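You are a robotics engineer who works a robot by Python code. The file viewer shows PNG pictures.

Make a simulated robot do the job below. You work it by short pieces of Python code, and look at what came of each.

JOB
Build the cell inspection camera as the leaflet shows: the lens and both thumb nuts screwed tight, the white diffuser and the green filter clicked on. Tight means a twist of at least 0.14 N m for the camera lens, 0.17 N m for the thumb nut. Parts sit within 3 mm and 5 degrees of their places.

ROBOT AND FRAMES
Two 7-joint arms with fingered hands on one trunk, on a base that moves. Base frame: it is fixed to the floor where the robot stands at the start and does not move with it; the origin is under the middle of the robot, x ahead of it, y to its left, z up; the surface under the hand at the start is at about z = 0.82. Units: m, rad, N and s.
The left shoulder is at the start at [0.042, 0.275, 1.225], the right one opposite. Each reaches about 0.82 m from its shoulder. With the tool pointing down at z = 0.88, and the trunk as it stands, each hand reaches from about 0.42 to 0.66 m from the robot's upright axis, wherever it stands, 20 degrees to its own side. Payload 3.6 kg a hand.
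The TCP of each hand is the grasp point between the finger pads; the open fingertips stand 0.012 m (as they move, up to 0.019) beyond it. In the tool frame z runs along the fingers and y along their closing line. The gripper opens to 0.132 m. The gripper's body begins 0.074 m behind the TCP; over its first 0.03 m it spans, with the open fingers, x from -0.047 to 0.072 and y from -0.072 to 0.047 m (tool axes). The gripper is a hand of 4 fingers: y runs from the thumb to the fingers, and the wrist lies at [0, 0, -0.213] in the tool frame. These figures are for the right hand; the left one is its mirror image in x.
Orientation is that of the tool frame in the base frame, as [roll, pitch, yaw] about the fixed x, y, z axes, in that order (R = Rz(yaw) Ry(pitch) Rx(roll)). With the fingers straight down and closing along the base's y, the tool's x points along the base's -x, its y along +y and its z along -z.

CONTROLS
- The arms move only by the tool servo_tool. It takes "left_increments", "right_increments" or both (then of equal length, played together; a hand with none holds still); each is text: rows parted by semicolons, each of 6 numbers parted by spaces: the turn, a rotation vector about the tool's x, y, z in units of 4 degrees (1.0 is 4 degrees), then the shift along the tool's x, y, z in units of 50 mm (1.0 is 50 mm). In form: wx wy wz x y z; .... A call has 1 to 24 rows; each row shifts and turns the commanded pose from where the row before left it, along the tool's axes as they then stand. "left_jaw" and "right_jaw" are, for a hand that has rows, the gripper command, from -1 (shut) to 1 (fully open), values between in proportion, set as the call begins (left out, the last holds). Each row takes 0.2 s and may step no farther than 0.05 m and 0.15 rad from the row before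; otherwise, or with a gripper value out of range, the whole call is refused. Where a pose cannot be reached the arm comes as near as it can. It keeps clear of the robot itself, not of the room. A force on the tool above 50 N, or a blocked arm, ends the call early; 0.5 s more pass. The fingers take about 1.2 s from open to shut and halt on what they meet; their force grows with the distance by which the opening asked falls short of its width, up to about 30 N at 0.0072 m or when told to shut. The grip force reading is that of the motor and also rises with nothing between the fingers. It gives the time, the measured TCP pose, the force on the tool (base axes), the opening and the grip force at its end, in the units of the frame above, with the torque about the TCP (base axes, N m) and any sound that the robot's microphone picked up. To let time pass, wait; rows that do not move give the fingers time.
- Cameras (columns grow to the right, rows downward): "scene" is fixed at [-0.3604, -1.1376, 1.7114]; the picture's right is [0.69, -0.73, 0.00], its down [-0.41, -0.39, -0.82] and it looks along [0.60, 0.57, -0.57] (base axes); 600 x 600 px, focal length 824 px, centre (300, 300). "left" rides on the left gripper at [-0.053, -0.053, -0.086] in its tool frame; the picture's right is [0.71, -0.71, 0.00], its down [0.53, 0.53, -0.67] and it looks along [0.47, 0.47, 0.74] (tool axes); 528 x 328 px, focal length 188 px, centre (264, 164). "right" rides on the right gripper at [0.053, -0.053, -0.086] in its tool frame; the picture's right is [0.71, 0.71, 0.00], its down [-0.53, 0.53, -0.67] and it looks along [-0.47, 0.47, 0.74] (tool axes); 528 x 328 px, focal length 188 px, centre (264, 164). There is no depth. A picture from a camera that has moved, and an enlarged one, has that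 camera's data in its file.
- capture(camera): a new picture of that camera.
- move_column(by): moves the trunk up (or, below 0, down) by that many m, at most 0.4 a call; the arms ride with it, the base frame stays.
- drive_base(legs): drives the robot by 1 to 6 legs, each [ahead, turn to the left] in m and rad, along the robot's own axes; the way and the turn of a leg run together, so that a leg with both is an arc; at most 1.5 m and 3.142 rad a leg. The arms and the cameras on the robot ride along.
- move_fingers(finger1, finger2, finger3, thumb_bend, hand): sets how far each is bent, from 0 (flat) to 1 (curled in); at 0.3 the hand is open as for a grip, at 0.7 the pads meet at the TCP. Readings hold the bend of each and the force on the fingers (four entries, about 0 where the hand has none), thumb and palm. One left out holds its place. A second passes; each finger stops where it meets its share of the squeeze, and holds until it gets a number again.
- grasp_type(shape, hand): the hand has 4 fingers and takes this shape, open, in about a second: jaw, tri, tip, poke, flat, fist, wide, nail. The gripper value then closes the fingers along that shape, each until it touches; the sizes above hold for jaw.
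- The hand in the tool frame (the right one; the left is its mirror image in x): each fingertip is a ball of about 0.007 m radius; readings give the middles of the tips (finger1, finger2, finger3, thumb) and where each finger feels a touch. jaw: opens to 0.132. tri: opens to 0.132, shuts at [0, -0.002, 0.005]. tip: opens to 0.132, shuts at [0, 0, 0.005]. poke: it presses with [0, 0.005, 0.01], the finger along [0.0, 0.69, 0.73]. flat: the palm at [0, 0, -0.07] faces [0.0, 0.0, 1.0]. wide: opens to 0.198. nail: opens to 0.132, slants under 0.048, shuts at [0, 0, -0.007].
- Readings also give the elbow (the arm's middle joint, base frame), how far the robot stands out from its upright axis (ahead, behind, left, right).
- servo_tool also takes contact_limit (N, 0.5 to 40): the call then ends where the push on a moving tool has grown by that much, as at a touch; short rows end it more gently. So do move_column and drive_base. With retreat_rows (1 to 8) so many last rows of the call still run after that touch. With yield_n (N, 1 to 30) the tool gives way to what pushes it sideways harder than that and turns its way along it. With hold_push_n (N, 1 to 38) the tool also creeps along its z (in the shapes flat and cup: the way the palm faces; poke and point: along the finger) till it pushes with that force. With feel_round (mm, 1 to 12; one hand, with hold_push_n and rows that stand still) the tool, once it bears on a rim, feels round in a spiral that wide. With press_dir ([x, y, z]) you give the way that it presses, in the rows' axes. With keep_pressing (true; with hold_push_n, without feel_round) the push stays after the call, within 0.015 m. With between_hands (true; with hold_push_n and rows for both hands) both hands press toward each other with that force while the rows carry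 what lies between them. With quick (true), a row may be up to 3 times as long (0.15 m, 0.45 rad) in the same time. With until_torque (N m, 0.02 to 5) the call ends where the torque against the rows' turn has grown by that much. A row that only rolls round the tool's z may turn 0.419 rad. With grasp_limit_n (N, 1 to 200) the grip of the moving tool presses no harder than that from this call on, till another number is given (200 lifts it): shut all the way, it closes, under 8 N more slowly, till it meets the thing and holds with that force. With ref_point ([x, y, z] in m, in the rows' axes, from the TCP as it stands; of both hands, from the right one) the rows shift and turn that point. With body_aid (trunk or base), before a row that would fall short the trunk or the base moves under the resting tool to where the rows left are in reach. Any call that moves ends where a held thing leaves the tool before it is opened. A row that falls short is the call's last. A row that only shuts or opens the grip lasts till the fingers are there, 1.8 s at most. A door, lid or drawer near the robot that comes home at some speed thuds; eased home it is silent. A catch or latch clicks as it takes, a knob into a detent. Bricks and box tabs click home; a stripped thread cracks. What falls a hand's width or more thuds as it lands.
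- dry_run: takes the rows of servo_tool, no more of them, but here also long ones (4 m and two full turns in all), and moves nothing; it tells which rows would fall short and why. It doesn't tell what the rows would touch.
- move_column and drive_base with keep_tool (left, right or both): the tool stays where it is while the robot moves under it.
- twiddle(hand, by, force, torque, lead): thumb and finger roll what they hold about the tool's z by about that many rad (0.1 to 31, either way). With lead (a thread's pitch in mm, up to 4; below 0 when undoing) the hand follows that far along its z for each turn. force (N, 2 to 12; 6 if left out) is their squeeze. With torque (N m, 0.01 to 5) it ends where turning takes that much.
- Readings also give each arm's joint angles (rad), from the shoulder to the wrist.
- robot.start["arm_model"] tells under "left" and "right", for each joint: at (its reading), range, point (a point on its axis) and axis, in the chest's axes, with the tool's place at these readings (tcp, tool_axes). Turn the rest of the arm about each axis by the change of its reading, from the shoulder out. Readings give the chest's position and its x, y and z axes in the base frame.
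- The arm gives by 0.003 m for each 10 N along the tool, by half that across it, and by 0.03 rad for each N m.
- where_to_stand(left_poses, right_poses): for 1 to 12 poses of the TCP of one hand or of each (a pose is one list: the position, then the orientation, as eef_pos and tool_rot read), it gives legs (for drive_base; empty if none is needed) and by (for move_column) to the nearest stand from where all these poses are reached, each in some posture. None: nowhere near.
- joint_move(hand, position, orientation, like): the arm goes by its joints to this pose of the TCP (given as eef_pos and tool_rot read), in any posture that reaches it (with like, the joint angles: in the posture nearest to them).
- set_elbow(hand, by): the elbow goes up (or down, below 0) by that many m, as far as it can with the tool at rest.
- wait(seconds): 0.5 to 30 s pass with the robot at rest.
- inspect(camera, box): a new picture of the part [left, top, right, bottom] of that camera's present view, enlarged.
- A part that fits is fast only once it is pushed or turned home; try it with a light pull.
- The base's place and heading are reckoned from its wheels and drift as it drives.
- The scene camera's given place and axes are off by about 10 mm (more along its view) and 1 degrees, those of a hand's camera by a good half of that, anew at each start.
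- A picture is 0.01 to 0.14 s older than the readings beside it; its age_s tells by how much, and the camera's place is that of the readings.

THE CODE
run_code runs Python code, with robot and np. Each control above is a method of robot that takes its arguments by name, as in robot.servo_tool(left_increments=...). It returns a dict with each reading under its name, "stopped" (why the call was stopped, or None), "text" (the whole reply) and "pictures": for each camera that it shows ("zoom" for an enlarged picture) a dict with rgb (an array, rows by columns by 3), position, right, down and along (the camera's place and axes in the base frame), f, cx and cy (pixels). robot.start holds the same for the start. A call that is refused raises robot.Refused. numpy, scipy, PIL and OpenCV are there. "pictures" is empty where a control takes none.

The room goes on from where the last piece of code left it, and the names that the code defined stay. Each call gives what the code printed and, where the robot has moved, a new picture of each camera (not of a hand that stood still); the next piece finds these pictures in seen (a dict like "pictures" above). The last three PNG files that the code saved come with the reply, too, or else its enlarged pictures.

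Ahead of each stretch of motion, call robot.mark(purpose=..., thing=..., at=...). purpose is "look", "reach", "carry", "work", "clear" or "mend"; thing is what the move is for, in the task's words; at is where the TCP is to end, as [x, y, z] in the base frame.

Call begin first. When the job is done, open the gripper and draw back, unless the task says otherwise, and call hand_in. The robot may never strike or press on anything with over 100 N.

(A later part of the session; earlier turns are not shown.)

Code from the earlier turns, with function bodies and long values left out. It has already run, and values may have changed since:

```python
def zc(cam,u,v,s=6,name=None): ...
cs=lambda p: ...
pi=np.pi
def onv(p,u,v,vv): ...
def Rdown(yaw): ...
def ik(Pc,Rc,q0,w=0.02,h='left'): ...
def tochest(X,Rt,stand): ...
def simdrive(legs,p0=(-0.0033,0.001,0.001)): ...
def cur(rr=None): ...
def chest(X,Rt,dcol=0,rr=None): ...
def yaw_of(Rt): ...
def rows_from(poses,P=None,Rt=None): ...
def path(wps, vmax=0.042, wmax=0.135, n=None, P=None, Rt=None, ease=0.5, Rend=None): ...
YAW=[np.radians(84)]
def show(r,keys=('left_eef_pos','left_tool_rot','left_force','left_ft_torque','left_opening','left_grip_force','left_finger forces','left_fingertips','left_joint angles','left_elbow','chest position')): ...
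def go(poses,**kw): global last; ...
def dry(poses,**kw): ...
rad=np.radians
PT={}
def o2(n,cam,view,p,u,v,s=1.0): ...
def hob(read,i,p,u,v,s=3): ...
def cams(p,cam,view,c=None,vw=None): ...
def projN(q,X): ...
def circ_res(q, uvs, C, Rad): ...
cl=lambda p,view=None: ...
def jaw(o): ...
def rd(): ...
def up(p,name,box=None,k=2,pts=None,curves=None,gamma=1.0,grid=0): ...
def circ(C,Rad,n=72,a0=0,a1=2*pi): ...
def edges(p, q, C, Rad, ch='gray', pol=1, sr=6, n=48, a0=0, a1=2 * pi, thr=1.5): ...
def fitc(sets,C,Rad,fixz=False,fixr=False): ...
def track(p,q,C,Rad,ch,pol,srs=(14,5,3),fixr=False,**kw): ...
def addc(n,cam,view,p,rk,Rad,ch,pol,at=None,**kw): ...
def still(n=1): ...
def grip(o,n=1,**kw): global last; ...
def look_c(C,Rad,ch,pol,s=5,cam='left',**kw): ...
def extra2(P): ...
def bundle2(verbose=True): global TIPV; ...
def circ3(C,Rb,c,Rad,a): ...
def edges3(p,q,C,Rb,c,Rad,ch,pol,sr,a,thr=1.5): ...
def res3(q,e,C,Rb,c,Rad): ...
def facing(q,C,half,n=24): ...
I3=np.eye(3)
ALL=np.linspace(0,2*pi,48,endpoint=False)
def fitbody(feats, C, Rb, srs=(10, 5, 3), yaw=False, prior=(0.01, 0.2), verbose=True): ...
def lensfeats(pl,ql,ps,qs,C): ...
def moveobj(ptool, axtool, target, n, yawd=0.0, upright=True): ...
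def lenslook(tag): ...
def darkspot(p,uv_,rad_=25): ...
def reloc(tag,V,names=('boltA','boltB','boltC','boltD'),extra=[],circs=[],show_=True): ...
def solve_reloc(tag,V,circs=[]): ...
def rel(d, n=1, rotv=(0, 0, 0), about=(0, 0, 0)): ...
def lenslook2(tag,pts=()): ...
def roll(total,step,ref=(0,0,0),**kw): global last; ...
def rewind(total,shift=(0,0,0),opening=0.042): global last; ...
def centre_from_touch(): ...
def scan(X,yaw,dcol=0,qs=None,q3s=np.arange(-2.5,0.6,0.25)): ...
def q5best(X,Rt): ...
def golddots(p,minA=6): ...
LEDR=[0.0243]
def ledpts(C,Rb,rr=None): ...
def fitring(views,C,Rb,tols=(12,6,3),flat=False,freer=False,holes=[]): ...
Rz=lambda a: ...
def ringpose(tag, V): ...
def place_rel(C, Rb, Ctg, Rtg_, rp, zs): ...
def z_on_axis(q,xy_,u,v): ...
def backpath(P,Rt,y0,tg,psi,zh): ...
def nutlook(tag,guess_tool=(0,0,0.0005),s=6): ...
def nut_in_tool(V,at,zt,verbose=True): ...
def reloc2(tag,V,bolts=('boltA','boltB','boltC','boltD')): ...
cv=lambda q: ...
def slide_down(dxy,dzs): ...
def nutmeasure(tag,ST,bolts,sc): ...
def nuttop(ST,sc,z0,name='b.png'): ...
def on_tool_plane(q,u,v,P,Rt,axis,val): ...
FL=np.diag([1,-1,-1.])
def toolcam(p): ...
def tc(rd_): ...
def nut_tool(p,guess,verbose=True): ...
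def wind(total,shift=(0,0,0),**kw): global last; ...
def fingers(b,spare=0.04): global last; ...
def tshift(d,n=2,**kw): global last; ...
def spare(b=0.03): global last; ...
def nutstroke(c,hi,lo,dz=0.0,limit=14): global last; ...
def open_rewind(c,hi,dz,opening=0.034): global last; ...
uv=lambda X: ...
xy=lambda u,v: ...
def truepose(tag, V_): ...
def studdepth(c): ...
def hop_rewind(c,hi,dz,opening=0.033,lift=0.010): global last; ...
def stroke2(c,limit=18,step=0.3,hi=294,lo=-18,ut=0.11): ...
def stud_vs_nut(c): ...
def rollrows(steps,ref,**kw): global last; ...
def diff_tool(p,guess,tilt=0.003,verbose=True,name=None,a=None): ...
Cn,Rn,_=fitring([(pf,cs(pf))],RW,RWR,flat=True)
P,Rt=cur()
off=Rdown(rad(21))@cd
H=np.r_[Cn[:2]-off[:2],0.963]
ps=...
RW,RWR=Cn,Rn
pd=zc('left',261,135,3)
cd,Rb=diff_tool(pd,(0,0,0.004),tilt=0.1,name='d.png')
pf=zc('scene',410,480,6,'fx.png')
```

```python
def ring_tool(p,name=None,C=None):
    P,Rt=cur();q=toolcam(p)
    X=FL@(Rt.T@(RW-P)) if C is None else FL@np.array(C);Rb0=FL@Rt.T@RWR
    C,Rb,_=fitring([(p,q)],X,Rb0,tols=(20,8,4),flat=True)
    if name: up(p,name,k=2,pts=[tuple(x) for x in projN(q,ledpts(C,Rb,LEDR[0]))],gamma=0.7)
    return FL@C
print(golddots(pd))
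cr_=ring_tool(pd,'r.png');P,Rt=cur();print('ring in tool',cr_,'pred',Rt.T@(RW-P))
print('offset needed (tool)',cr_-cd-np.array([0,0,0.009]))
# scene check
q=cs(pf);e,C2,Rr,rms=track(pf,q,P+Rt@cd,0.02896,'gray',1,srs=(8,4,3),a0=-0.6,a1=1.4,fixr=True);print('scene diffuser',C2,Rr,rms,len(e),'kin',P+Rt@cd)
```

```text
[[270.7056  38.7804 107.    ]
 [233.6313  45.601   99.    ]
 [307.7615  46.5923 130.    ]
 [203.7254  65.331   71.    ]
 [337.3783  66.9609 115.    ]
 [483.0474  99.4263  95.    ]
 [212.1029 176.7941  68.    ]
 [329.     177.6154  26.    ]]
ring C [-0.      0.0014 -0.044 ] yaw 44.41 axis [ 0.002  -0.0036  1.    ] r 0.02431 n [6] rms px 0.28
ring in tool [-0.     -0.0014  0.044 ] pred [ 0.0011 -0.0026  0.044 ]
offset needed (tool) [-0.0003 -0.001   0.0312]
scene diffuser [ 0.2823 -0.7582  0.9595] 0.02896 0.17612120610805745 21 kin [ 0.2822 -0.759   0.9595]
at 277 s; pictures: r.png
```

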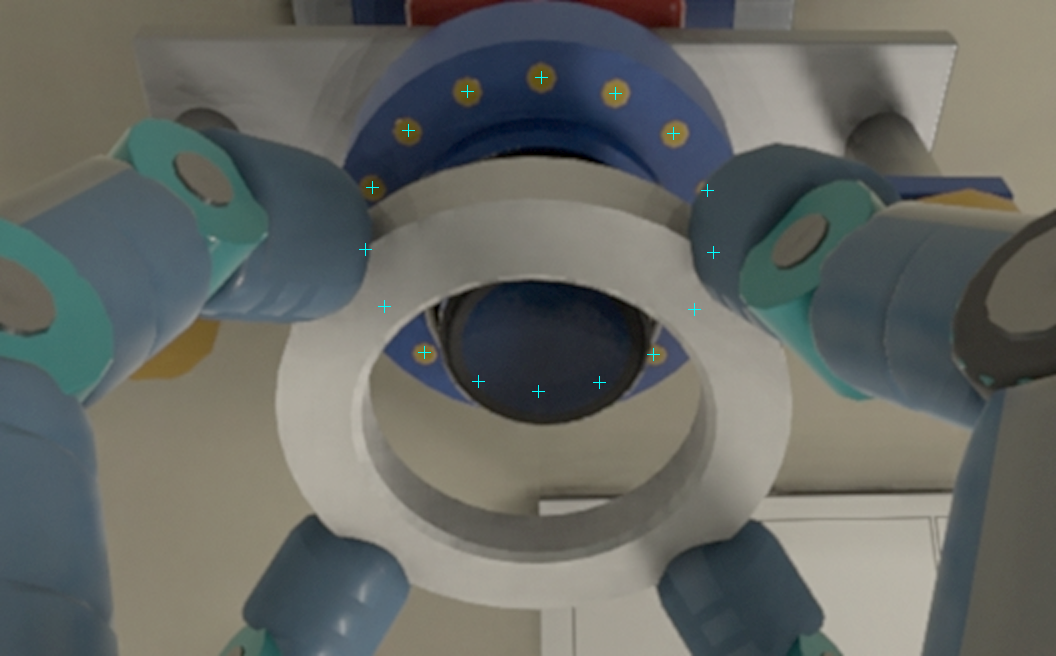

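```python
P,Rt=cur()
dxy=Rt@np.array([-0.0003,-0.0011,0]);Rg=Rdown(YAW[0])
ps=[(P+np.r_[dxy[:2],-dz],Rg) for dz in (0.006,0.014,0.021,0.0245)]
robot.mark(purpose='carry',thing='white diffuser',at=[float(x) for x in ps[-1][0]])
go(ps)
pd=zc('left',261,135,3);cd,Rb=diff_tool(pd,(0,0,0.004),tilt=0.1);print(cd)
cr_=ring_tool(pd,'r.png');print('offset needed (tool)',cr_-cd-np.array([0,0,0.009]))
pf=zc('scene',410,490,6,'fx.png');P,Rt=cur()
q=cs(pf);e,C2,Rr,rms=track(pf,q,P+Rt@cd,0.02896,'gray',1,srs=(8,4,3),a0=-0.6,a1=1.4,fixr=True);print('scene diffuser',C2,Rr,rms,len(e),'kin',P+Rt@cd)
```

```text
t 278.7 stopped None
  left_eef_pos [0.2804, -0.7582, 0.9395]
  left_tool_rot [-3.141, -0.003, 0.363]
  left_force [-0.4, -0.6, -0.2]
  left_ft_torque [0.01, 0.05, -0.01]
  left_opening 0.0525
  left_grip_force 19.6
  left_finger forces [18.3, 18.8, 17.7, 0.1, 18.2, 0.0]
  left_fingertips [[-0.0321, 0.0004, 0.0054], [0.0003, 0.0318, 0.0044], [0.0326, 0.0003, 0.0048], [-0.0003, -0.0333, 0.0048]]
  left_joint angles [1.051, 0.654, -1.318, 1.3, -1.859, 1.264, -1.805]
  left_elbow [0.4905, -0.5809, 1.2492]
  chest position [0.1254, -0.2376, 1.3512]
 > left joints allow a turn about the tool's z of: [1.222, -5.236]
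  err [-0.001   0.0004  0.0007] rows 4
C [ 0.0002  0.0005 -0.0037] axis [ 0.0009 -0.0001  1.    ] tilt deg 0.05 sd [0.14 0.14 0.25 6.23 6.93 0.1 ] [(36, 0.15)]
[ 0.0002 -0.0005  0.0037]
numpy/_core/fromnumeric.py:3860: RuntimeWarning: Mean of empty slice.
  return _methods._mean(a, axis=axis, dtype=dtype,
numpy/_core/_methods.py:144: RuntimeWarning: invalid value encountered in scalar divide
  ret = ret.dtype.type(ret / rcount)
ring C [ 0.0022  0.0006 -0.0202] yaw 45.02 axis [0.003  0.0006 1.    ] r 0.02431 n [0] rms px nan
offset needed (tool) [ 0.002  -0.0001  0.0075]
scene diffuser [ 0.2809 -0.7574  0.9358] 0.02896 0.1596791369854823 24 kin [ 0.2805 -0.7577  0.9358]
at 279 s; pictures: scene, left, r.png, fx.png
```

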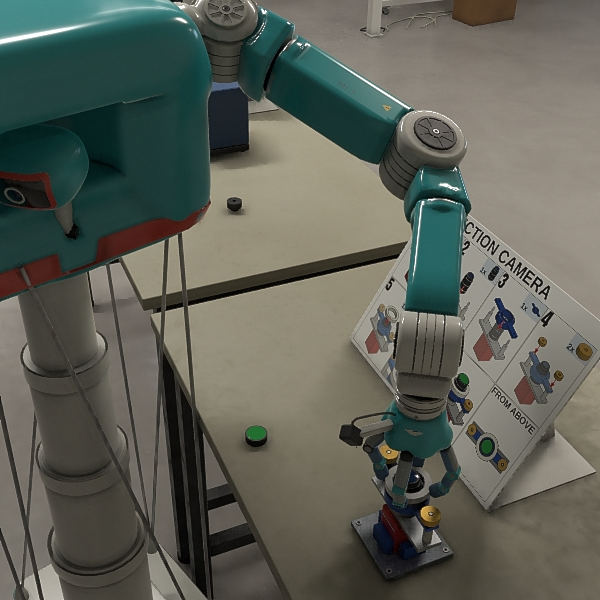

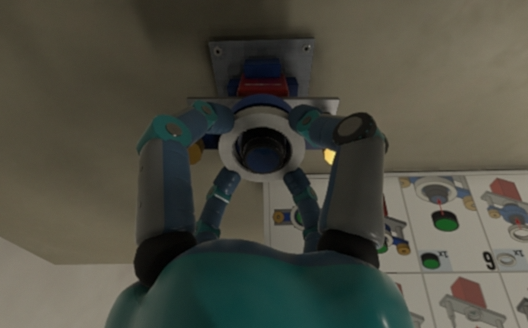

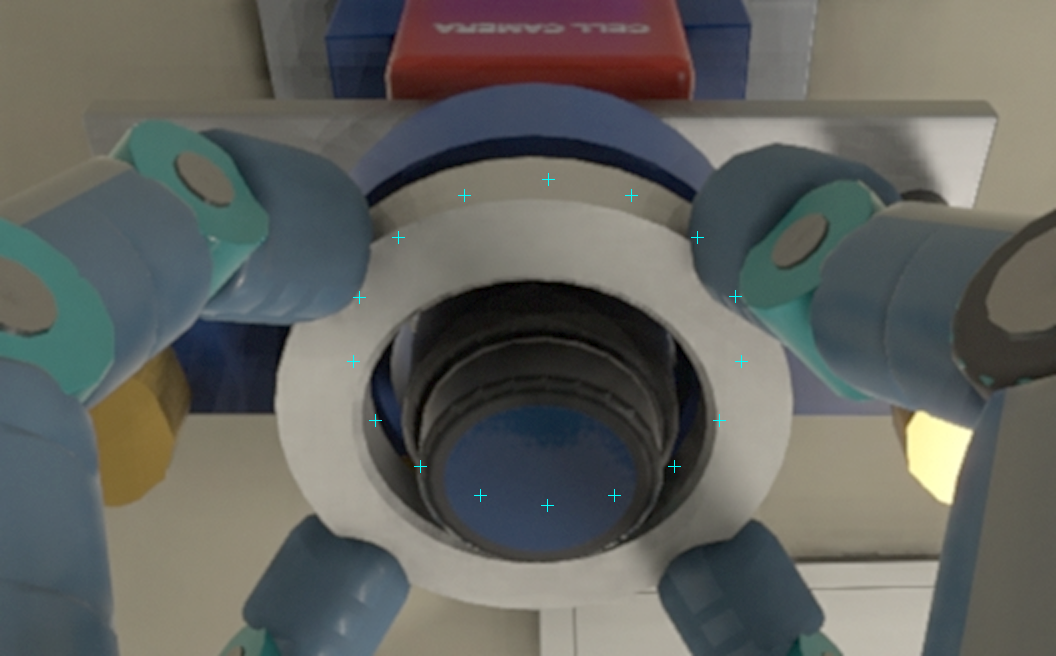

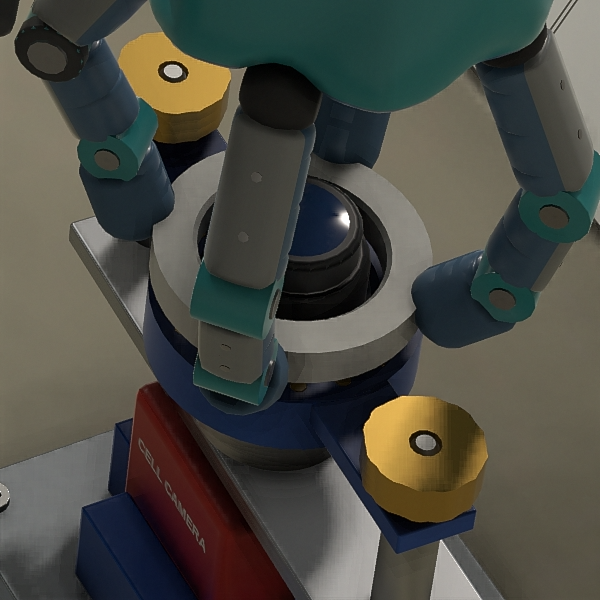

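```python
P,Rt=cur();q=toolcam(pd)
Xg=FL@(Rt.T@(np.array([0.283,-0.757,0.9419])-P))
Cg,Rb,E=fitbody([(pd,q,(0,0,0),0.01045,'blue',1,ALL)],Xg,I3,srs=(12,6,3),prior=(0.01,0.003))
print('glass in tool',FL@Cg)
Xr=FL@(Rt.T@(RW-P))
a=facing(q,Xr,0.6)
Cr,Rb,E2=fitbody([(pd,q,(0,0,0),0.029,'blue',-1,a)],Xr,I3,srs=(6,4,3),prior=(0.003,0.003))
print('ring edge in tool',FL@Cr)
up(pd,'r.png',k=2,pts=[tuple(e) for e in np.vstack([E[0],E2[0]])],curves=[projN(q,circ3(Cg,I3,(0,0,0),0.01045,np.linspace(0,2*pi,60))),projN(q,circ3(Cr,I3,(0,0,0),0.029,np.linspace(0,2*pi,120)))],gamma=0.7)
# joint fit of the diffuser from scene with free z
q2=cs(pf)
print('lens vs ring from scene'); 
e,C2,Rr,rms=track(pf,q2,np.array([0.283,-0.757,0.9419]),0.01045,'blue',1,srs=(6,3),a0=-1.5,a1=1.0,fixr=True);print(C2,rms,len(e))
```

```text
C [0.0013 0.0003 0.0034] axis [0.0001 0.0003 1.    ] tilt deg 0.02 sd [0.22 0.22 0.35 2.96 2.92 0.1 ] [(48, 0.05)]
glass in tool [ 0.0013 -0.0003 -0.0034]
C [ 0.0009 -0.0002 -0.0203] axis [-0. -0.  1.] tilt deg 0.0 sd [0.64 0.68 2.16 3.   3.   0.1 ] [(24, 0.13)]
ring edge in tool [0.0009 0.0002 0.0203]
lens vs ring from scene
[ 0.2829 -0.7568  0.9419] 0.2529802487392929 35
at 279 s; pictures: r.png
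```

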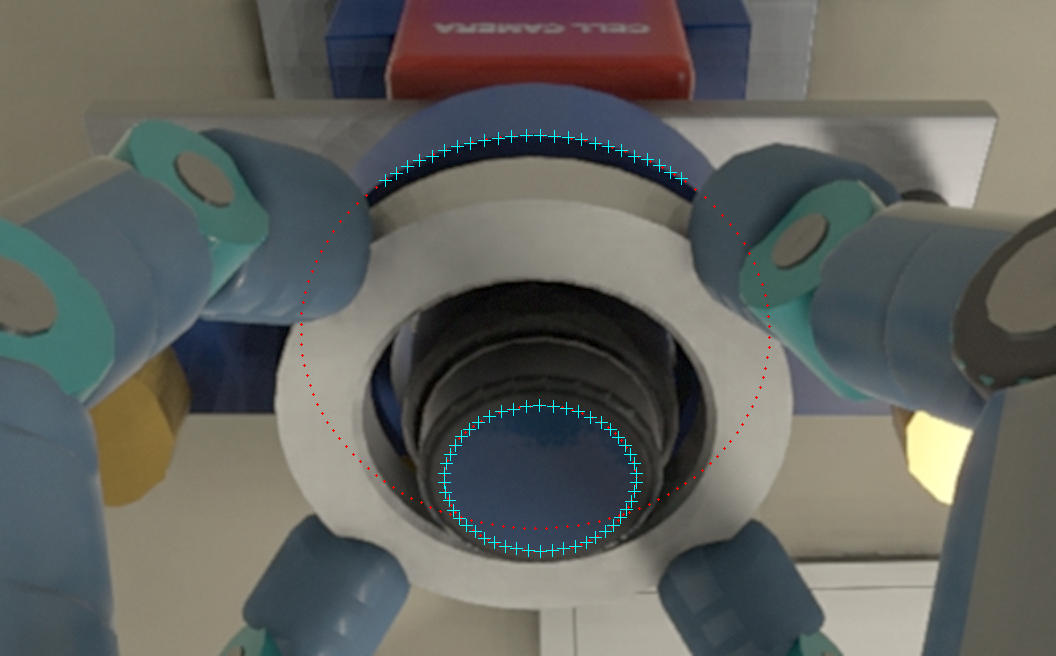

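```python
robot.mark(purpose='work',thing='white diffuser',at=[0.2821,-0.7573,0.932])
rows=['0 0 0 %.5f %.5f %.5f'%(0.0007/0.05,0.0001/0.05,0.0012/0.05)]+['0 0 0 0 0 %.5f'%(0.0018/0.05)]*6+['0 0 0 0 0 0']*2
last=robot.servo_tool(left_increments='; '.join(rows),contact_limit=16);show(last);print(last['left_touch'])
pd=zc('left',261,135,3);cd,Rb=diff_tool(pd,(0,0,0.004),tilt=0.1);print(cd)
q=toolcam(pd);Cg,Rb,E=fitbody([(pd,q,(0,0,0),0.01045,'blue',1,ALL)],FL@np.array([0.0006,-0.0004,-0.0034-(0.9395-cur()[0][2])]),I3,srs=(20,8,3),prior=(0.01,0.003));print('glass',FL@Cg,'glass above diffuser top',cd[2]-(FL@Cg)[2])
up(pd,'r.png',k=2,gamma=0.7)
pf=zc('scene',410,490,6,'fx.png')
```

```text
t 281.0 stopped None
  left_eef_pos [0.2823, -0.7587, 0.9327]
  left_tool_rot [3.141, 0.001, 0.364]
  left_force [-0.5, 0.0, 10.1]
  left_ft_torque [-0.02, 0.02, -0.02]
  left_opening 0.0529
  left_grip_force 19.8
  left_finger forces [19.2, 19.8, 18.6, 0.0, 19.1, 0.0]
  left_fingertips [[-0.0321, 0.0004, 0.0054], [0.0003, 0.0318, 0.0044], [0.0326, 0.0003, 0.0048], [-0.0003, -0.0333, 0.0048]]
  left_joint angles [1.042, 0.644, -1.321, 1.281, -1.866, 1.248, -1.815]
  left_elbow [0.4882, -0.5771, 1.2443]
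  chest position [0.1244, -0.2365, 1.351]
 > left joints allow a turn about the tool's z of: [1.222, -5.236]
 > heard: snap
[[-0.0272, -0.0004, 0.006], [-0.0006, 0.0282, 0.0053], [0.0284, 0.0001, 0.0044], [0.0006, -0.0289, 0.0053]]
C [ 0.0002  0.0005 -0.0029] axis [-0.0021 -0.0012  1.    ] tilt deg 0.14 sd [0.13 0.14 0.24 5.92 7.62 0.1 ] [(32, 0.15)]
[ 0.0002 -0.0005  0.0029]
C [0.001  0.0006 0.0104] axis [-0.     -0.0002  1.    ] tilt deg 0.01 sd [0.21 0.21 0.31 2.91 2.89 0.1 ] [(48, 0.02)]
glass [ 0.001  -0.0006 -0.0104] glass above diffuser top 0.01324389713790963
at 281 s; pictures: scene, left, r.png, fx.png
```

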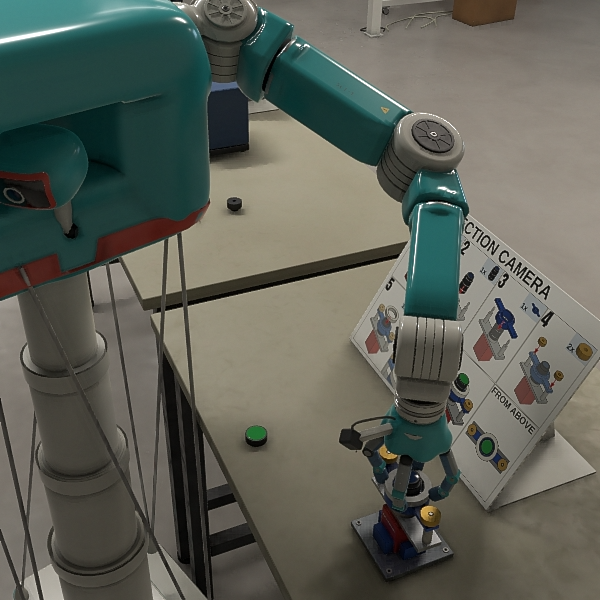

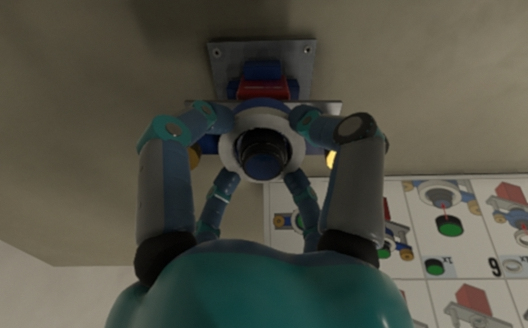

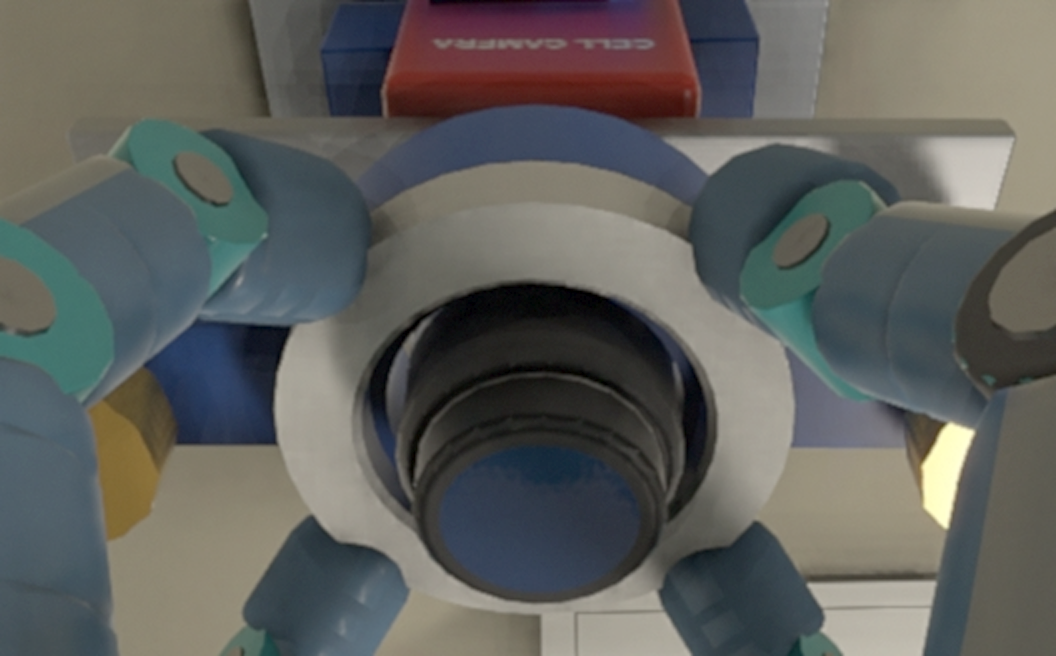

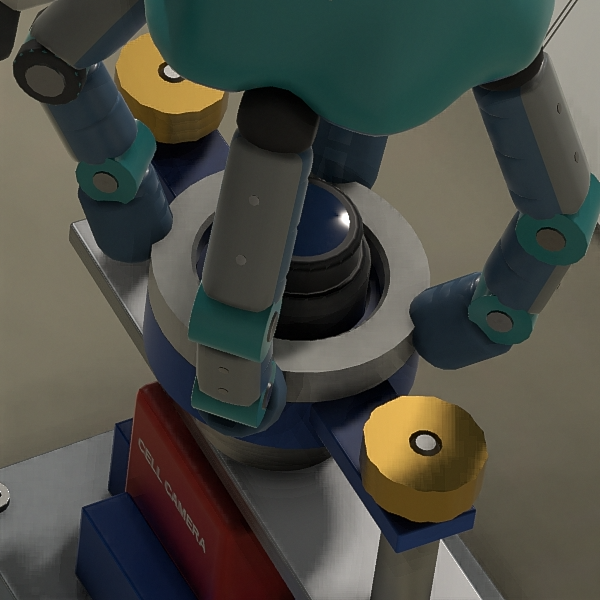

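```python
robot.mark(purpose='work',thing='white diffuser',at=[0.2823,-0.758,0.934])
last=robot.servo_tool(left_increments='0 0 0 0 0 -0.035; 0 0 0 0 0 -0.035; 0 0 0 0 0 0; 0 0 0 0 0 0');show(last)
def gap():
    pd=zc('left',261,135,3);cd,Rb=diff_tool(pd,(0,0,0.004),tilt=0.1,verbose=False)
    q=toolcam(pd);Cg,Rb,E=fitbody([(pd,q,(0,0,0),0.01045,'blue',1,ALL)],FL@np.array([0.001,-0.0006,-0.0098]),I3,srs=(14,8,3),prior=(0.01,0.003),verbose=False);print('diff',cd,'glass',FL@Cg,'glass above diffuser top',cd[2]-(FL@Cg)[2]);return pd
pd=gap()
```

```text
t 282.3 stopped None
  left_eef_pos [0.2822, -0.7588, 0.9331]
  left_tool_rot [-3.141, -0.001, 0.364]
  left_force [-1.3, 0.4, 4.5]
  left_ft_torque [-0.02, 0.01, 0.02]
  left_opening 0.0529
  left_grip_force 19.9
  left_finger forces [19.2, 19.7, 18.3, 0.1, 18.8, 0.1]
  left_fingertips [[-0.0321, 0.0004, 0.0054], [0.0003, 0.0318, 0.0044], [0.0326, 0.0003, 0.0048], [-0.0003, -0.0333, 0.0048]]
  left_joint angles [1.044, 0.644, -1.321, 1.281, -1.864, 1.251, -1.813]
  left_elbow [0.4882, -0.5771, 1.2443]
  chest position [0.1245, -0.237, 1.3509]
 > left joints allow a turn about the tool's z of: [1.222, -5.236]
diff [ 0.0003 -0.0005  0.0033] glass [ 0.0011 -0.0005 -0.0099] glass above diffuser top 0.013196692780728193
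at 282 s; pictures: scene, 486_zoom.png
```

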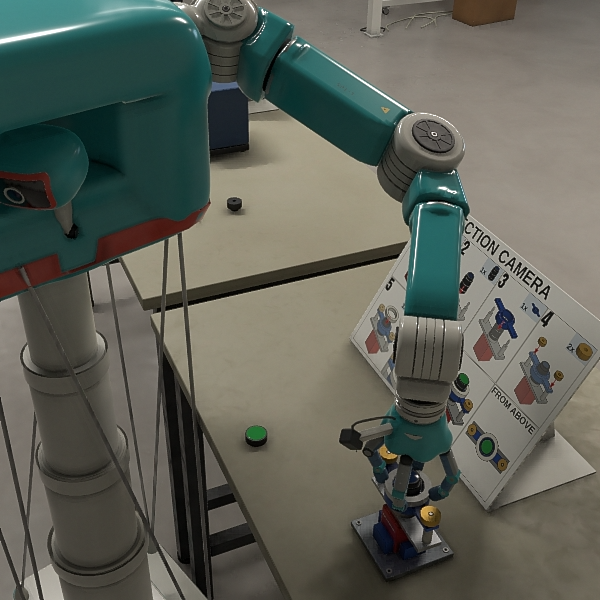

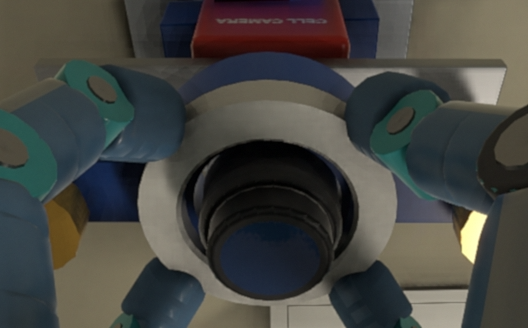

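```python
last=robot.servo_tool(left_increments='0 0 0 0 0 -0.045; 0 0 0 0 0 -0.043; 0 0 0 0 0 0; 0 0 0 0 0 0; 0 0 0 0 0 0');show(last)
pd=gap()
```

```text
t 283.8 stopped None
  left_eef_pos [0.2815, -0.7575, 0.934]
  left_tool_rot [-3.141, -0.001, 0.366]
  left_force [-1.8, -0.3, -4.7]
  left_ft_torque [-0.01, 0.06, 0.03]
  left_opening 0.0531
  left_grip_force 19.6
  left_finger forces [19.0, 19.0, 17.7, 0.0, 17.2, 0.0]
  left_fingertips [[-0.0321, 0.0004, 0.0054], [-0.0001, 0.0308, 0.0055], [0.0326, 0.0003, 0.0048], [-0.0003, -0.0333, 0.0048]]
  left_joint angles [1.045, 0.649, -1.321, 1.29, -1.862, 1.253, -1.81]
  left_elbow [0.4911, -0.5791, 1.2423]
  chest position [0.1249, -0.2367, 1.3508]
 > left joints allow a turn about the tool's z of: [1.222, -5.236]
diff [ 0.0002 -0.0007  0.004 ] glass [ 0.0013 -0.0006 -0.009 ] glass above diffuser top 0.013015585847864383
at 284 s; pictures: scene, 489_zoom.png
```

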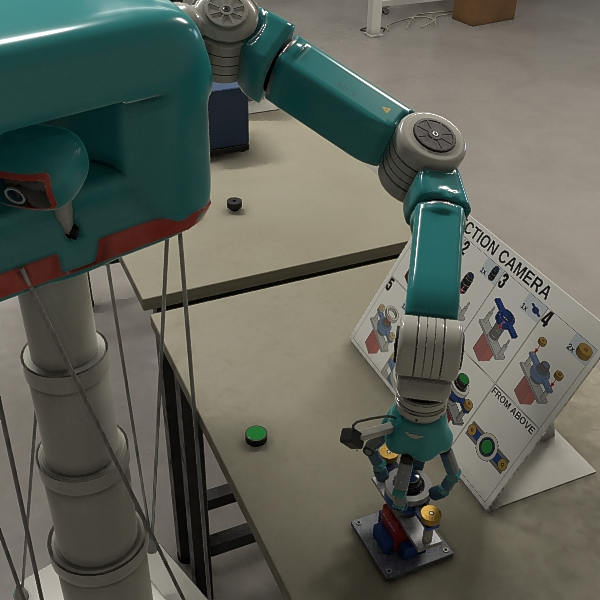

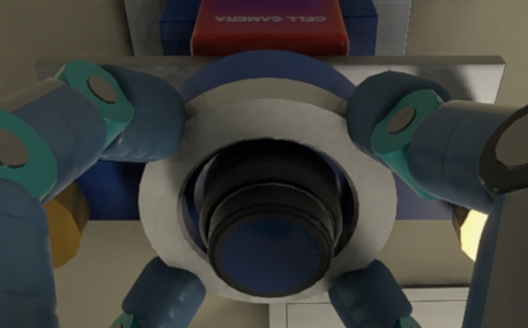

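```python
pfi=zc('scene',256,435,6);q=cs(pfi)
e,C2,Rr,rms=track(pfi,q,PT['filt'],0.01447,'green',1,srs=(14,5,3));print('filter',C2,Rr,rms,len(e));up(pfi,'fi.png',k=1,pts=[tuple(x) for x in e])
P,Rt=cur();Fxy=C2[:2]
P0=P.copy();P1=P+np.array([0,0,-0.002])
for yw in (21,):
    ps=[(P1,Rt),(P1,Rt)]+path([(P[0],P[1],0.958,rad(21)),(0.282,-0.735,0.982,rad(21)),(0.281,-0.63,0.975,rad((21+yw)/2)),(0.280,-0.515,0.925,rad(yw)),(Fxy[0],Fxy[1],0.875,rad(yw))],vmax=0.036,P=P1,Rt=Rt,ease=0.7)
    for p,_ in ps: print(np.round(p,4))
    dry(ps+[(np.r_[Fxy,0.8335],ps[-1][1])])
```

```text
filter [ 0.2797 -0.4841  0.8324] 0.014434386033231182 0.2679617923972293 48
[ 0.2815 -0.7575  0.932 ]
[ 0.2815 -0.7575  0.932 ]
[ 0.2815 -0.7589  0.9501]
[ 0.2817 -0.752   0.968 ]
[ 0.282  -0.733   0.9831]
[ 0.2821 -0.7067  0.9901]
[ 0.2817 -0.6747  0.9873]
[ 0.2811 -0.6384  0.9775]
[ 0.2806 -0.6008  0.9669]
[ 0.2803 -0.5659  0.956 ]
[ 0.2801 -0.5374  0.9428]
[ 0.28   -0.5165  0.9266]
[ 0.2799 -0.5025  0.9087]
[ 0.2798 -0.4924  0.8914]
[ 0.2797 -0.4841  0.875 ]
16 rows: every row is in reach
left fingertips at the last pose, as now bent (base frame): [[0.25, -0.495, 0.829], [0.291, -0.513, 0.829], [0.311, -0.472, 0.829], [0.268, -0.453, 0.829]]
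at 284 s; pictures: scene, fi.png
```

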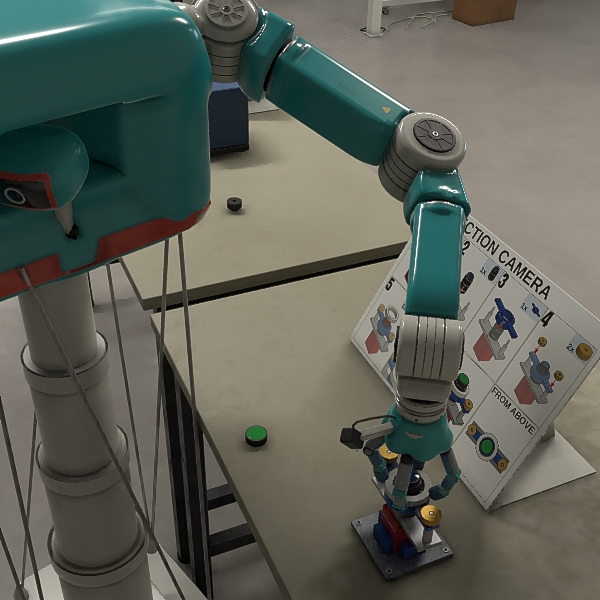

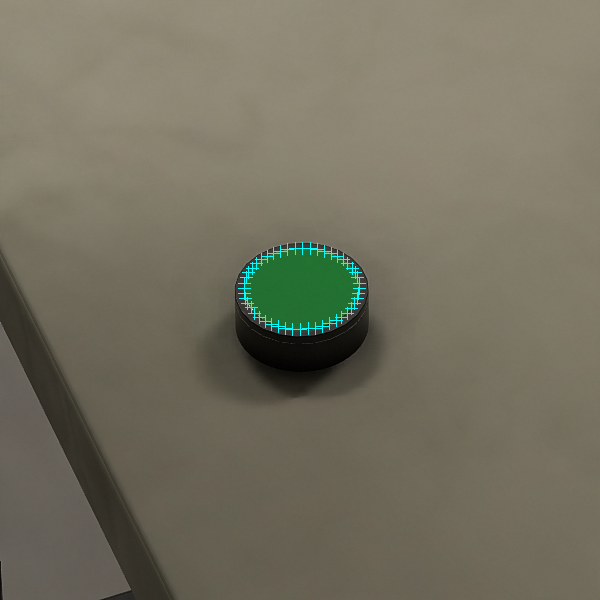

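```python
yw=66
ps=[(P1,Rt),(P1,Rt)]+path([(P[0],P[1],0.958,rad(21)),(0.282,-0.735,0.982,rad(25)),(0.281,-0.63,0.975,rad(44)),(0.280,-0.515,0.925,rad(62)),(Fxy[0],Fxy[1],0.875,rad(yw))],vmax=0.036,P=P1,Rt=Rt,ease=0.7)
r=robot.dry_run(left_increments=rows_from(ps+[(np.r_[Fxy,0.8335],ps[-1][1])]));print(r['text'])
if 'every row is in reach' in r['text']:
    robot.mark(purpose='reach',thing='green filter',at=[float(Fxy[0]),float(Fxy[1]),0.875])
    go(ps,left_jaw=jaw(0.072))
    pf=zc('scene',410,490,6,'fx.png')
    pd=zc('left',261,116,5);up(pd,'d.png',k=2,gamma=0.7)
```

```text
every row is in reach
left fingertips at the last pose, as now bent (base frame): [[0.268, -0.513, 0.829], [0.309, -0.496, 0.829], [0.294, -0.453, 0.829], [0.25, -0.47, 0.829]]
t 287.5 stopped None
  left_eef_pos [0.2805, -0.4827, 0.8754]
  left_tool_rot [-3.137, -0.002, 1.148]
  left_force [0.2, -0.3, 0.6]
  left_ft_torque [-0.01, -0.01, -0.01]
  left_opening 0.0715
  left_grip_force 0.0
  left_finger forces [0.1, 0.0, 0.0, 0.0, 0.1, 0.0]
  left_fingertips [[-0.0419, -0.0006, 0.005], [-0.0005, 0.0426, 0.0043], [0.0418, 0.0003, 0.0055], [-0.0003, -0.0423, 0.0046]]
  left_joint angles [0.62, 0.766, -1.464, 2.117, -2.461, 1.389, -0.342]
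  left_elbow [0.5608, -0.4887, 1.163]
  chest position [0.1238, -0.2371, 1.3509]
 > left joints allow a turn about the tool's z of: [3.84, -4.014]
  err [0.0008 0.0014 0.0004] rows 15
at 287 s; pictures: scene, left, fx.png, d.png
```

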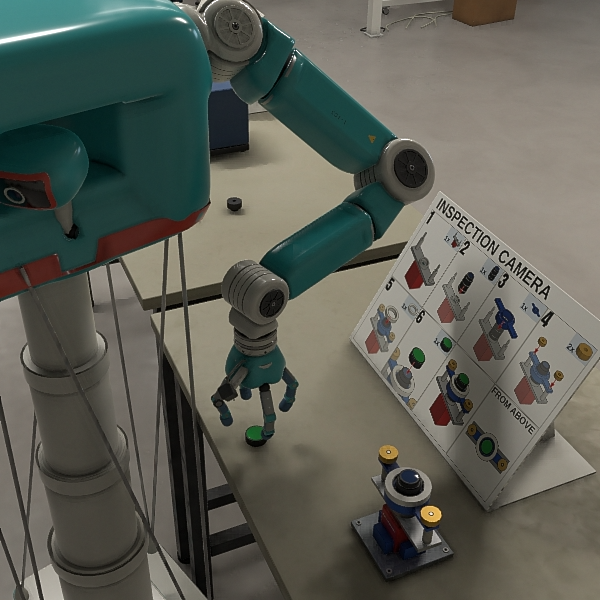

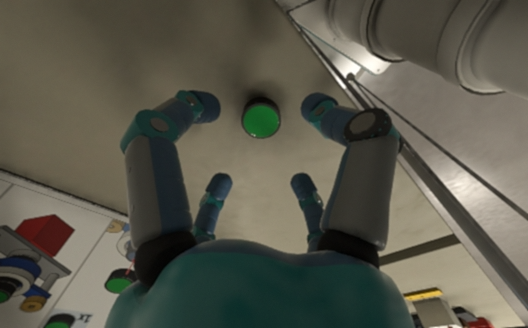

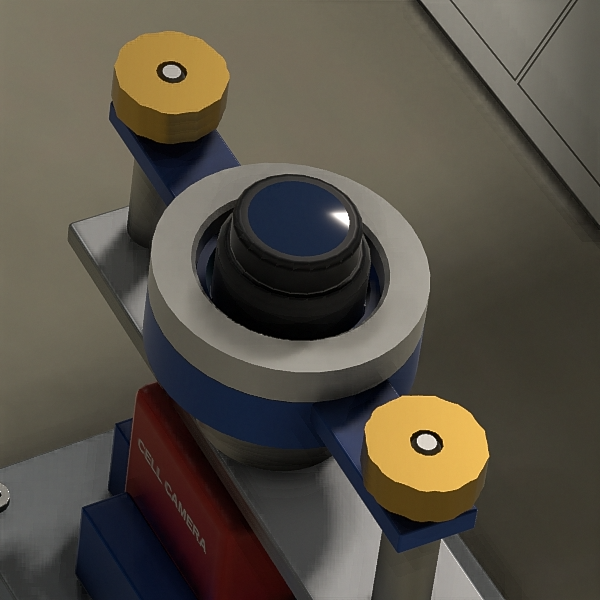

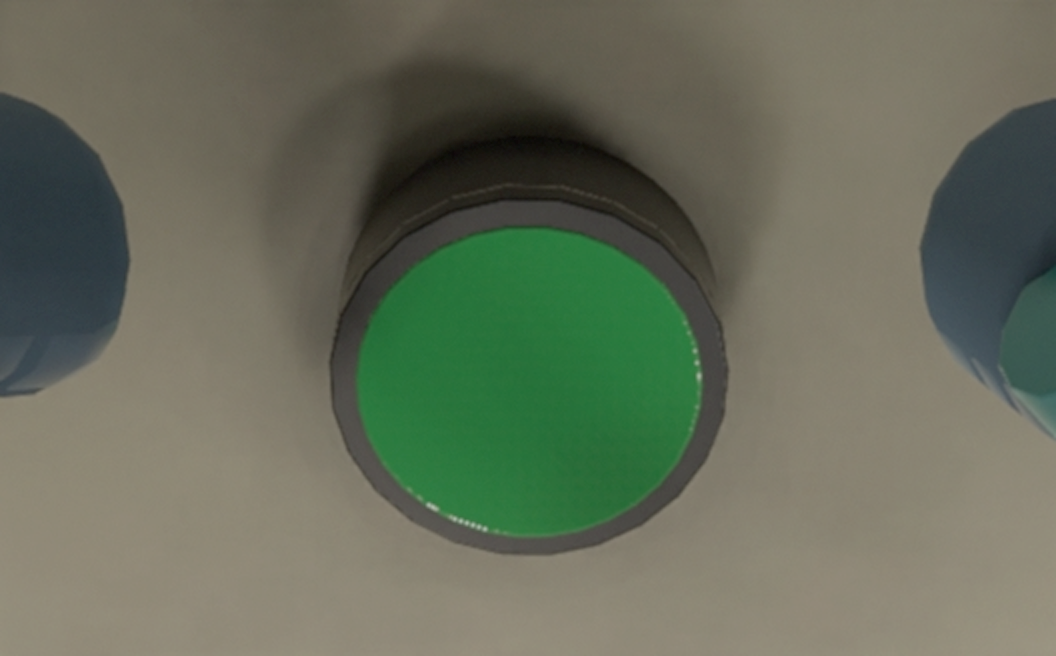

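```python
def filt_tool(p,guess,tilt=0.003,name=None,verbose=True):
    q=toolcam(p);X=FL@np.array(guess)
    C,Rb,E=fitbody([(p,q,(0,0,0),0.01447,'green',1,ALL)],X,I3,srs=(30,12,4,3),prior=(0.01,tilt),verbose=verbose)
    A=np.linspace(0,2*pi,90)
    if name: up(p,name,k=2,gamma=0.7,curves=[projN(q,circ3(C,Rb,(0,0,0),0.0168,A)),projN(q,circ3(C,Rb,(0,0,-0.012),0.0168,A))],pts=[tuple(e) for e in E[0]])
    return FL@C,Rb
P,Rt=cur();g=Rt.T@(C2-P);cf,Rb=filt_tool(pd,g);print('guess',g,'meas',cf,P+Rt@cf)
assert np.linalg.norm(cf-g)<0.004
T=P+Rt@np.array([cf[0],cf[1],0]);T[2]=P[2]-(0.5*(cf[2]+g[2])-0.0022);print(T)
Rg=Rdown(YAW[0])
ps=[(np.r_[T[:2],P[2]+(T[2]-P[2])*f],Rg) for f in (0.3,0.62,0.87,1.0)]
robot.mark(purpose='reach',thing='green filter',at=[float(x) for x in T])
go(ps,left_jaw=jaw(0.050))
pd=zc('left',261,146,4);cf,Rb=filt_tool(pd,(0,0,0.002),name='d.png');print(cf)
```

```text
C [-0.0009  0.     -0.0441] axis [0.     0.0003 1.    ] tilt deg 0.02 sd [0.11 0.12 0.29 2.96 2.86 0.1 ] [(48, 0.17)]
guess [-0.0017  0.0001  0.043 ] meas [-0.0009 -0.      0.0441] [ 0.2799 -0.4833  0.8313]
[ 0.2801 -0.4835  0.8341]
t 288.7 stopped None
  left_eef_pos [0.279, -0.4857, 0.8358]
  left_tool_rot [3.137, 0.001, 1.157]
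  left_force [0.1, -0.1, 1.1]
  left_ft_torque [0.04, -0.05, -0.04]
  left_opening 0.0486
  left_grip_force 0.1
  left_finger forces [0.0, 0.0, 0.0, 0.0, 0.1, 0.0]
  left_fingertips [[-0.0312, -0.0002, 0.0048], [-0.0001, 0.03, 0.0054], [0.0304, -0.0007, 0.0052], [0.0001, -0.0312, 0.005]]
  left_joint angles [0.579, 0.716, -1.496, 1.981, -2.519, 1.309, -0.368]
  left_elbow [0.5515, -0.4766, 1.1472]
  chest position [0.1239, -0.237, 1.3509]
 > left joints allow a turn about the tool's z of: [3.665, -4.014]
  err [-0.0011 -0.0022  0.0017] rows 4
C [-0.0003  0.0012 -0.0035] axis [-0.0003 -0.0004  1.    ] tilt deg 0.03 sd [0.12 0.12 0.22 2.87 2.82 0.1 ] [(48, 0.01)]
[-0.0003 -0.0012  0.0035]
at 289 s; pictures: scene, left, d.png
```

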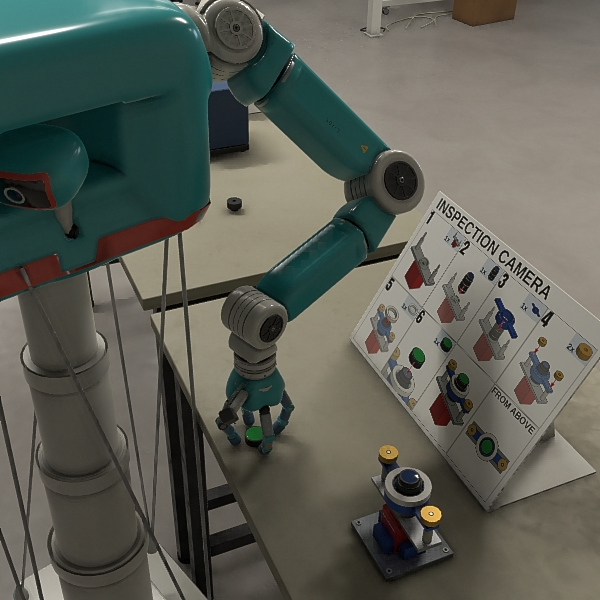

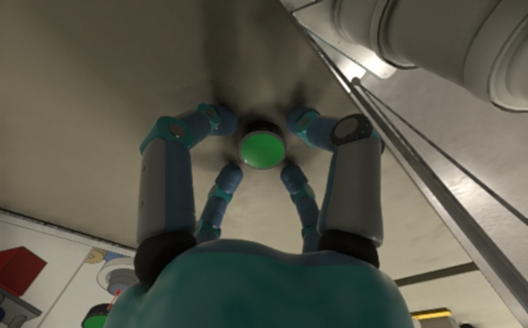

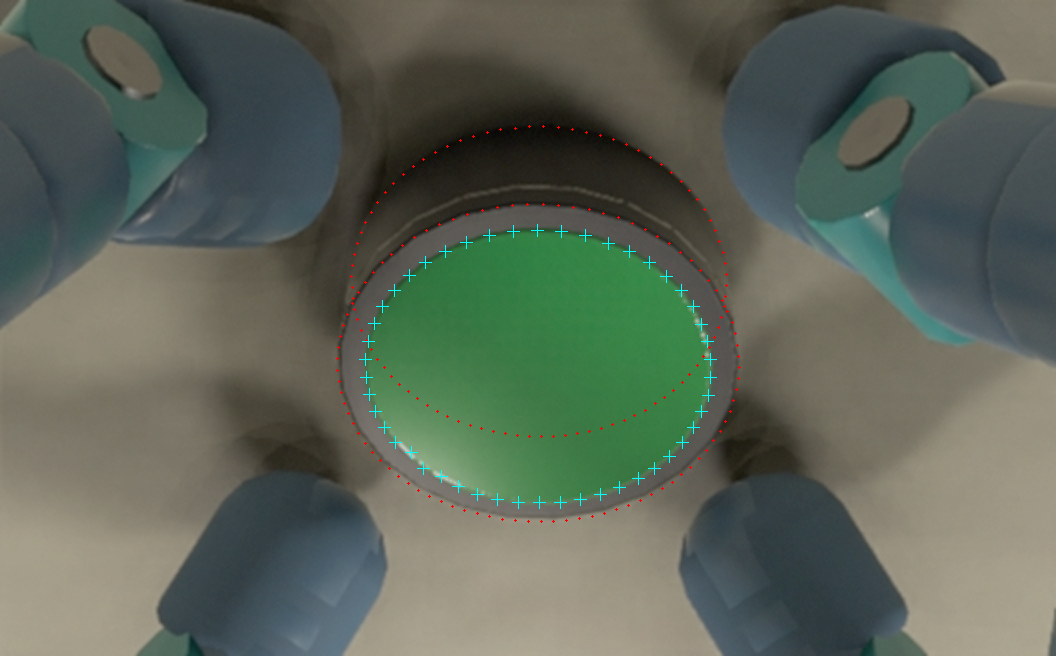

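```python
robot.mark(purpose='reach',thing='green filter',at=[0.2797,-0.4841,0.8338])
tshift((cf[0],cf[1]+0.0003,0.0021),n=5,left_jaw=-1,grasp_limit_n=20)
pd=zc('left',261,148,4);cf,Rb=filt_tool(pd,(0,0,0.0015),tilt=0.1,name='d.png');print(cf)
pf=zc('scene',410,490,6);q2=cs(pf)
e,LZ,Rr,rms=track(pf,q2,np.array([0.283,-0.757,0.9419]),0.01045,'blue',1,srs=(6,3),fixr=True);print('lens',LZ,rms,len(e))
P,Rt=cur()
off=Rdown(rad(21))@cf
H=np.r_[LZ[:2]-off[:2],0.9419+0.012+cf[2]+0.012]
ps=path([(P[0],P[1],0.862,YAW[0]),(0.280,-0.515,0.930,rad(58)),(0.281,-0.62,0.980,rad(40)),(0.2825,-0.725,0.988,rad(24)),(H[0],H[1],H[2],rad(21))],vmax=0.032,ease=0.9)
for p,_ in ps: print(np.round(p,4))
dry(ps)
```

```text
t 290.2 stopped None
  left_eef_pos [0.2787, -0.4848, 0.8326]
  left_force [-0.2, -0.1, 0.2]
  left_ft_torque [-0.03, 0.0, -0.02]
  left_opening 0.029
  left_grip_force 19.8
  left_bend [0.62, 0.62, 0.62, 0.61]
  left_finger forces [19.5, 18.5, 19.3, 0.0, 18.8, 0.0]
  left_fingertips [[-0.02, 0.0, 0.0048], [-0.0001, 0.0208, 0.0042], [0.0201, 0.0005, 0.0053], [-0.0003, -0.0185, 0.0046]]
 > left joints allow a turn about the tool's z of: [3.665, -4.014]
  touch [[-0.0161, 0.0004, 0.0048], [0.0004, 0.0166, 0.004], [0.0174, 0.0001, 0.0042], [0.0, -0.0153, 0.0048]]
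C [ 0.0002 -0.0008  0.0004] axis [-0.004   0.0098  0.9999] tilt deg 0.61 sd [0.17 0.18 0.31 7.   7.04 0.1 ] [(48, 0.08)]
[ 0.0002  0.0008 -0.0004]
lens [ 0.2829 -0.7568  0.9419] 0.18860071270701437 47
[ 0.2787 -0.4843  0.8453]
[ 0.2787 -0.4846  0.8596]
[ 0.2789 -0.4872  0.8768]
[ 0.2792 -0.4939  0.897 ]
[ 0.2797 -0.5061  0.919 ]
[ 0.2802 -0.525   0.9395]
[ 0.2805 -0.5505  0.9558]
[ 0.2807 -0.5811  0.9683]
[ 0.2809 -0.6143  0.9783]
[ 0.2814 -0.6469  0.9875]
[ 0.2819 -0.6763  0.9935]
[ 0.2823 -0.7007  0.9943]
[ 0.2825 -0.7199  0.9901]
[ 0.2825 -0.7345  0.9826]
[ 0.2825 -0.746   0.974 ]
[ 0.2824 -0.7561  0.9655]
16 rows: every row is in reach
left fingertips at the last pose, as now bent (base frame): [[0.264, -0.763, 0.96], [0.291, -0.775, 0.961], [0.302, -0.748, 0.96], [0.276, -0.738, 0.961]]
at 290 s; pictures: scene, left, d.png
```

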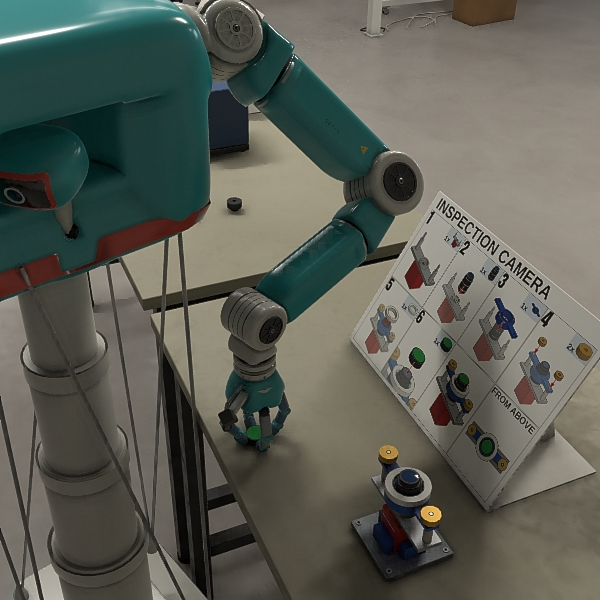

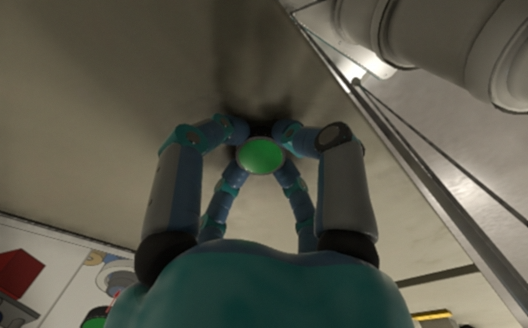

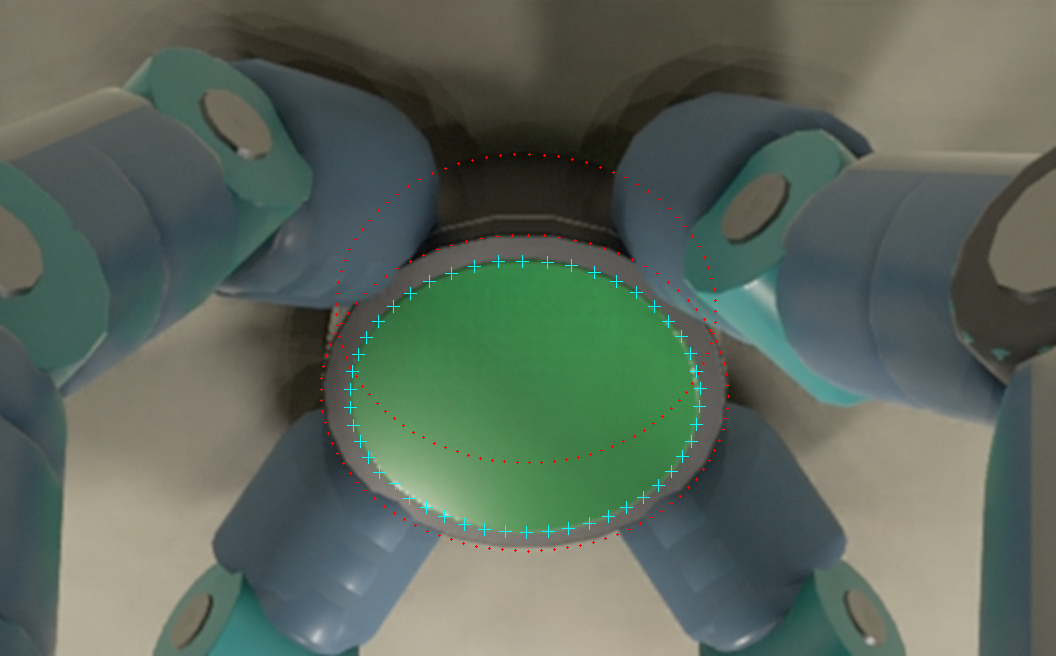

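```python
H[2]-=0.003
ps=path([(P[0],P[1],0.862,YAW[0]),(0.280,-0.515,0.928,rad(58)),(0.281,-0.62,0.974,rad(40)),(0.2825,-0.725,0.982,rad(24)),(H[0],H[1],H[2],rad(21))],vmax=0.032,ease=0.9)
print(np.round([p for p,_ in ps[-4:]],4))
robot.mark(purpose='carry',thing='green filter',at=[float(x) for x in H])
go(ps)
pd=zc('left',261,140,4);cf,Rb=filt_tool(pd,(0,0,0.0),tilt=0.1,name='d.png');print(cf)
pf=zc('scene',410,480,6,'fx.png')
```

```text
[[ 0.2824 -0.7154  0.9852]
 [ 0.2825 -0.732   0.9787]
 [ 0.2825 -0.7449  0.9706]
 [ 0.2824 -0.7561  0.9625]]
t 293.8 stopped None
  left_eef_pos [0.2835, -0.7569, 0.9616]
  left_tool_rot [-3.139, 0.003, 0.37]
  left_force [-0.6, 0.6, -0.2]
  left_ft_torque [-0.01, 0.03, -0.01]
  left_opening 0.029
  left_grip_force 20.0
  left_finger forces [19.3, 18.6, 19.0, 0.0, 18.8, 0.0]
  left_fingertips [[-0.02, 0.0, 0.0048], [-0.0001, 0.0208, 0.0042], [0.0201, 0.0005, 0.0053], [-0.0003, -0.0185, 0.0046]]
  left_joint angles [1.094, 0.702, -1.333, 1.367, -1.817, 1.281, -1.773]
  left_elbow [0.5013, -0.5834, 1.2664]
  chest position [0.1239, -0.2372, 1.3509]
 > left joints allow a turn about the tool's z of: [1.222, -5.236]
  err [ 0.0011 -0.0008 -0.0009] rows 15
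C [ 0.0001 -0.0009  0.0005] axis [-0.0051  0.0078  1.    ] tilt deg 0.54 sd [0.18 0.19 0.31 6.83 6.87 0.1 ] [(48, 0.02)]
[ 0.0001  0.0009 -0.0005]
at 294 s; pictures: scene, left, d.png, fx.png
```

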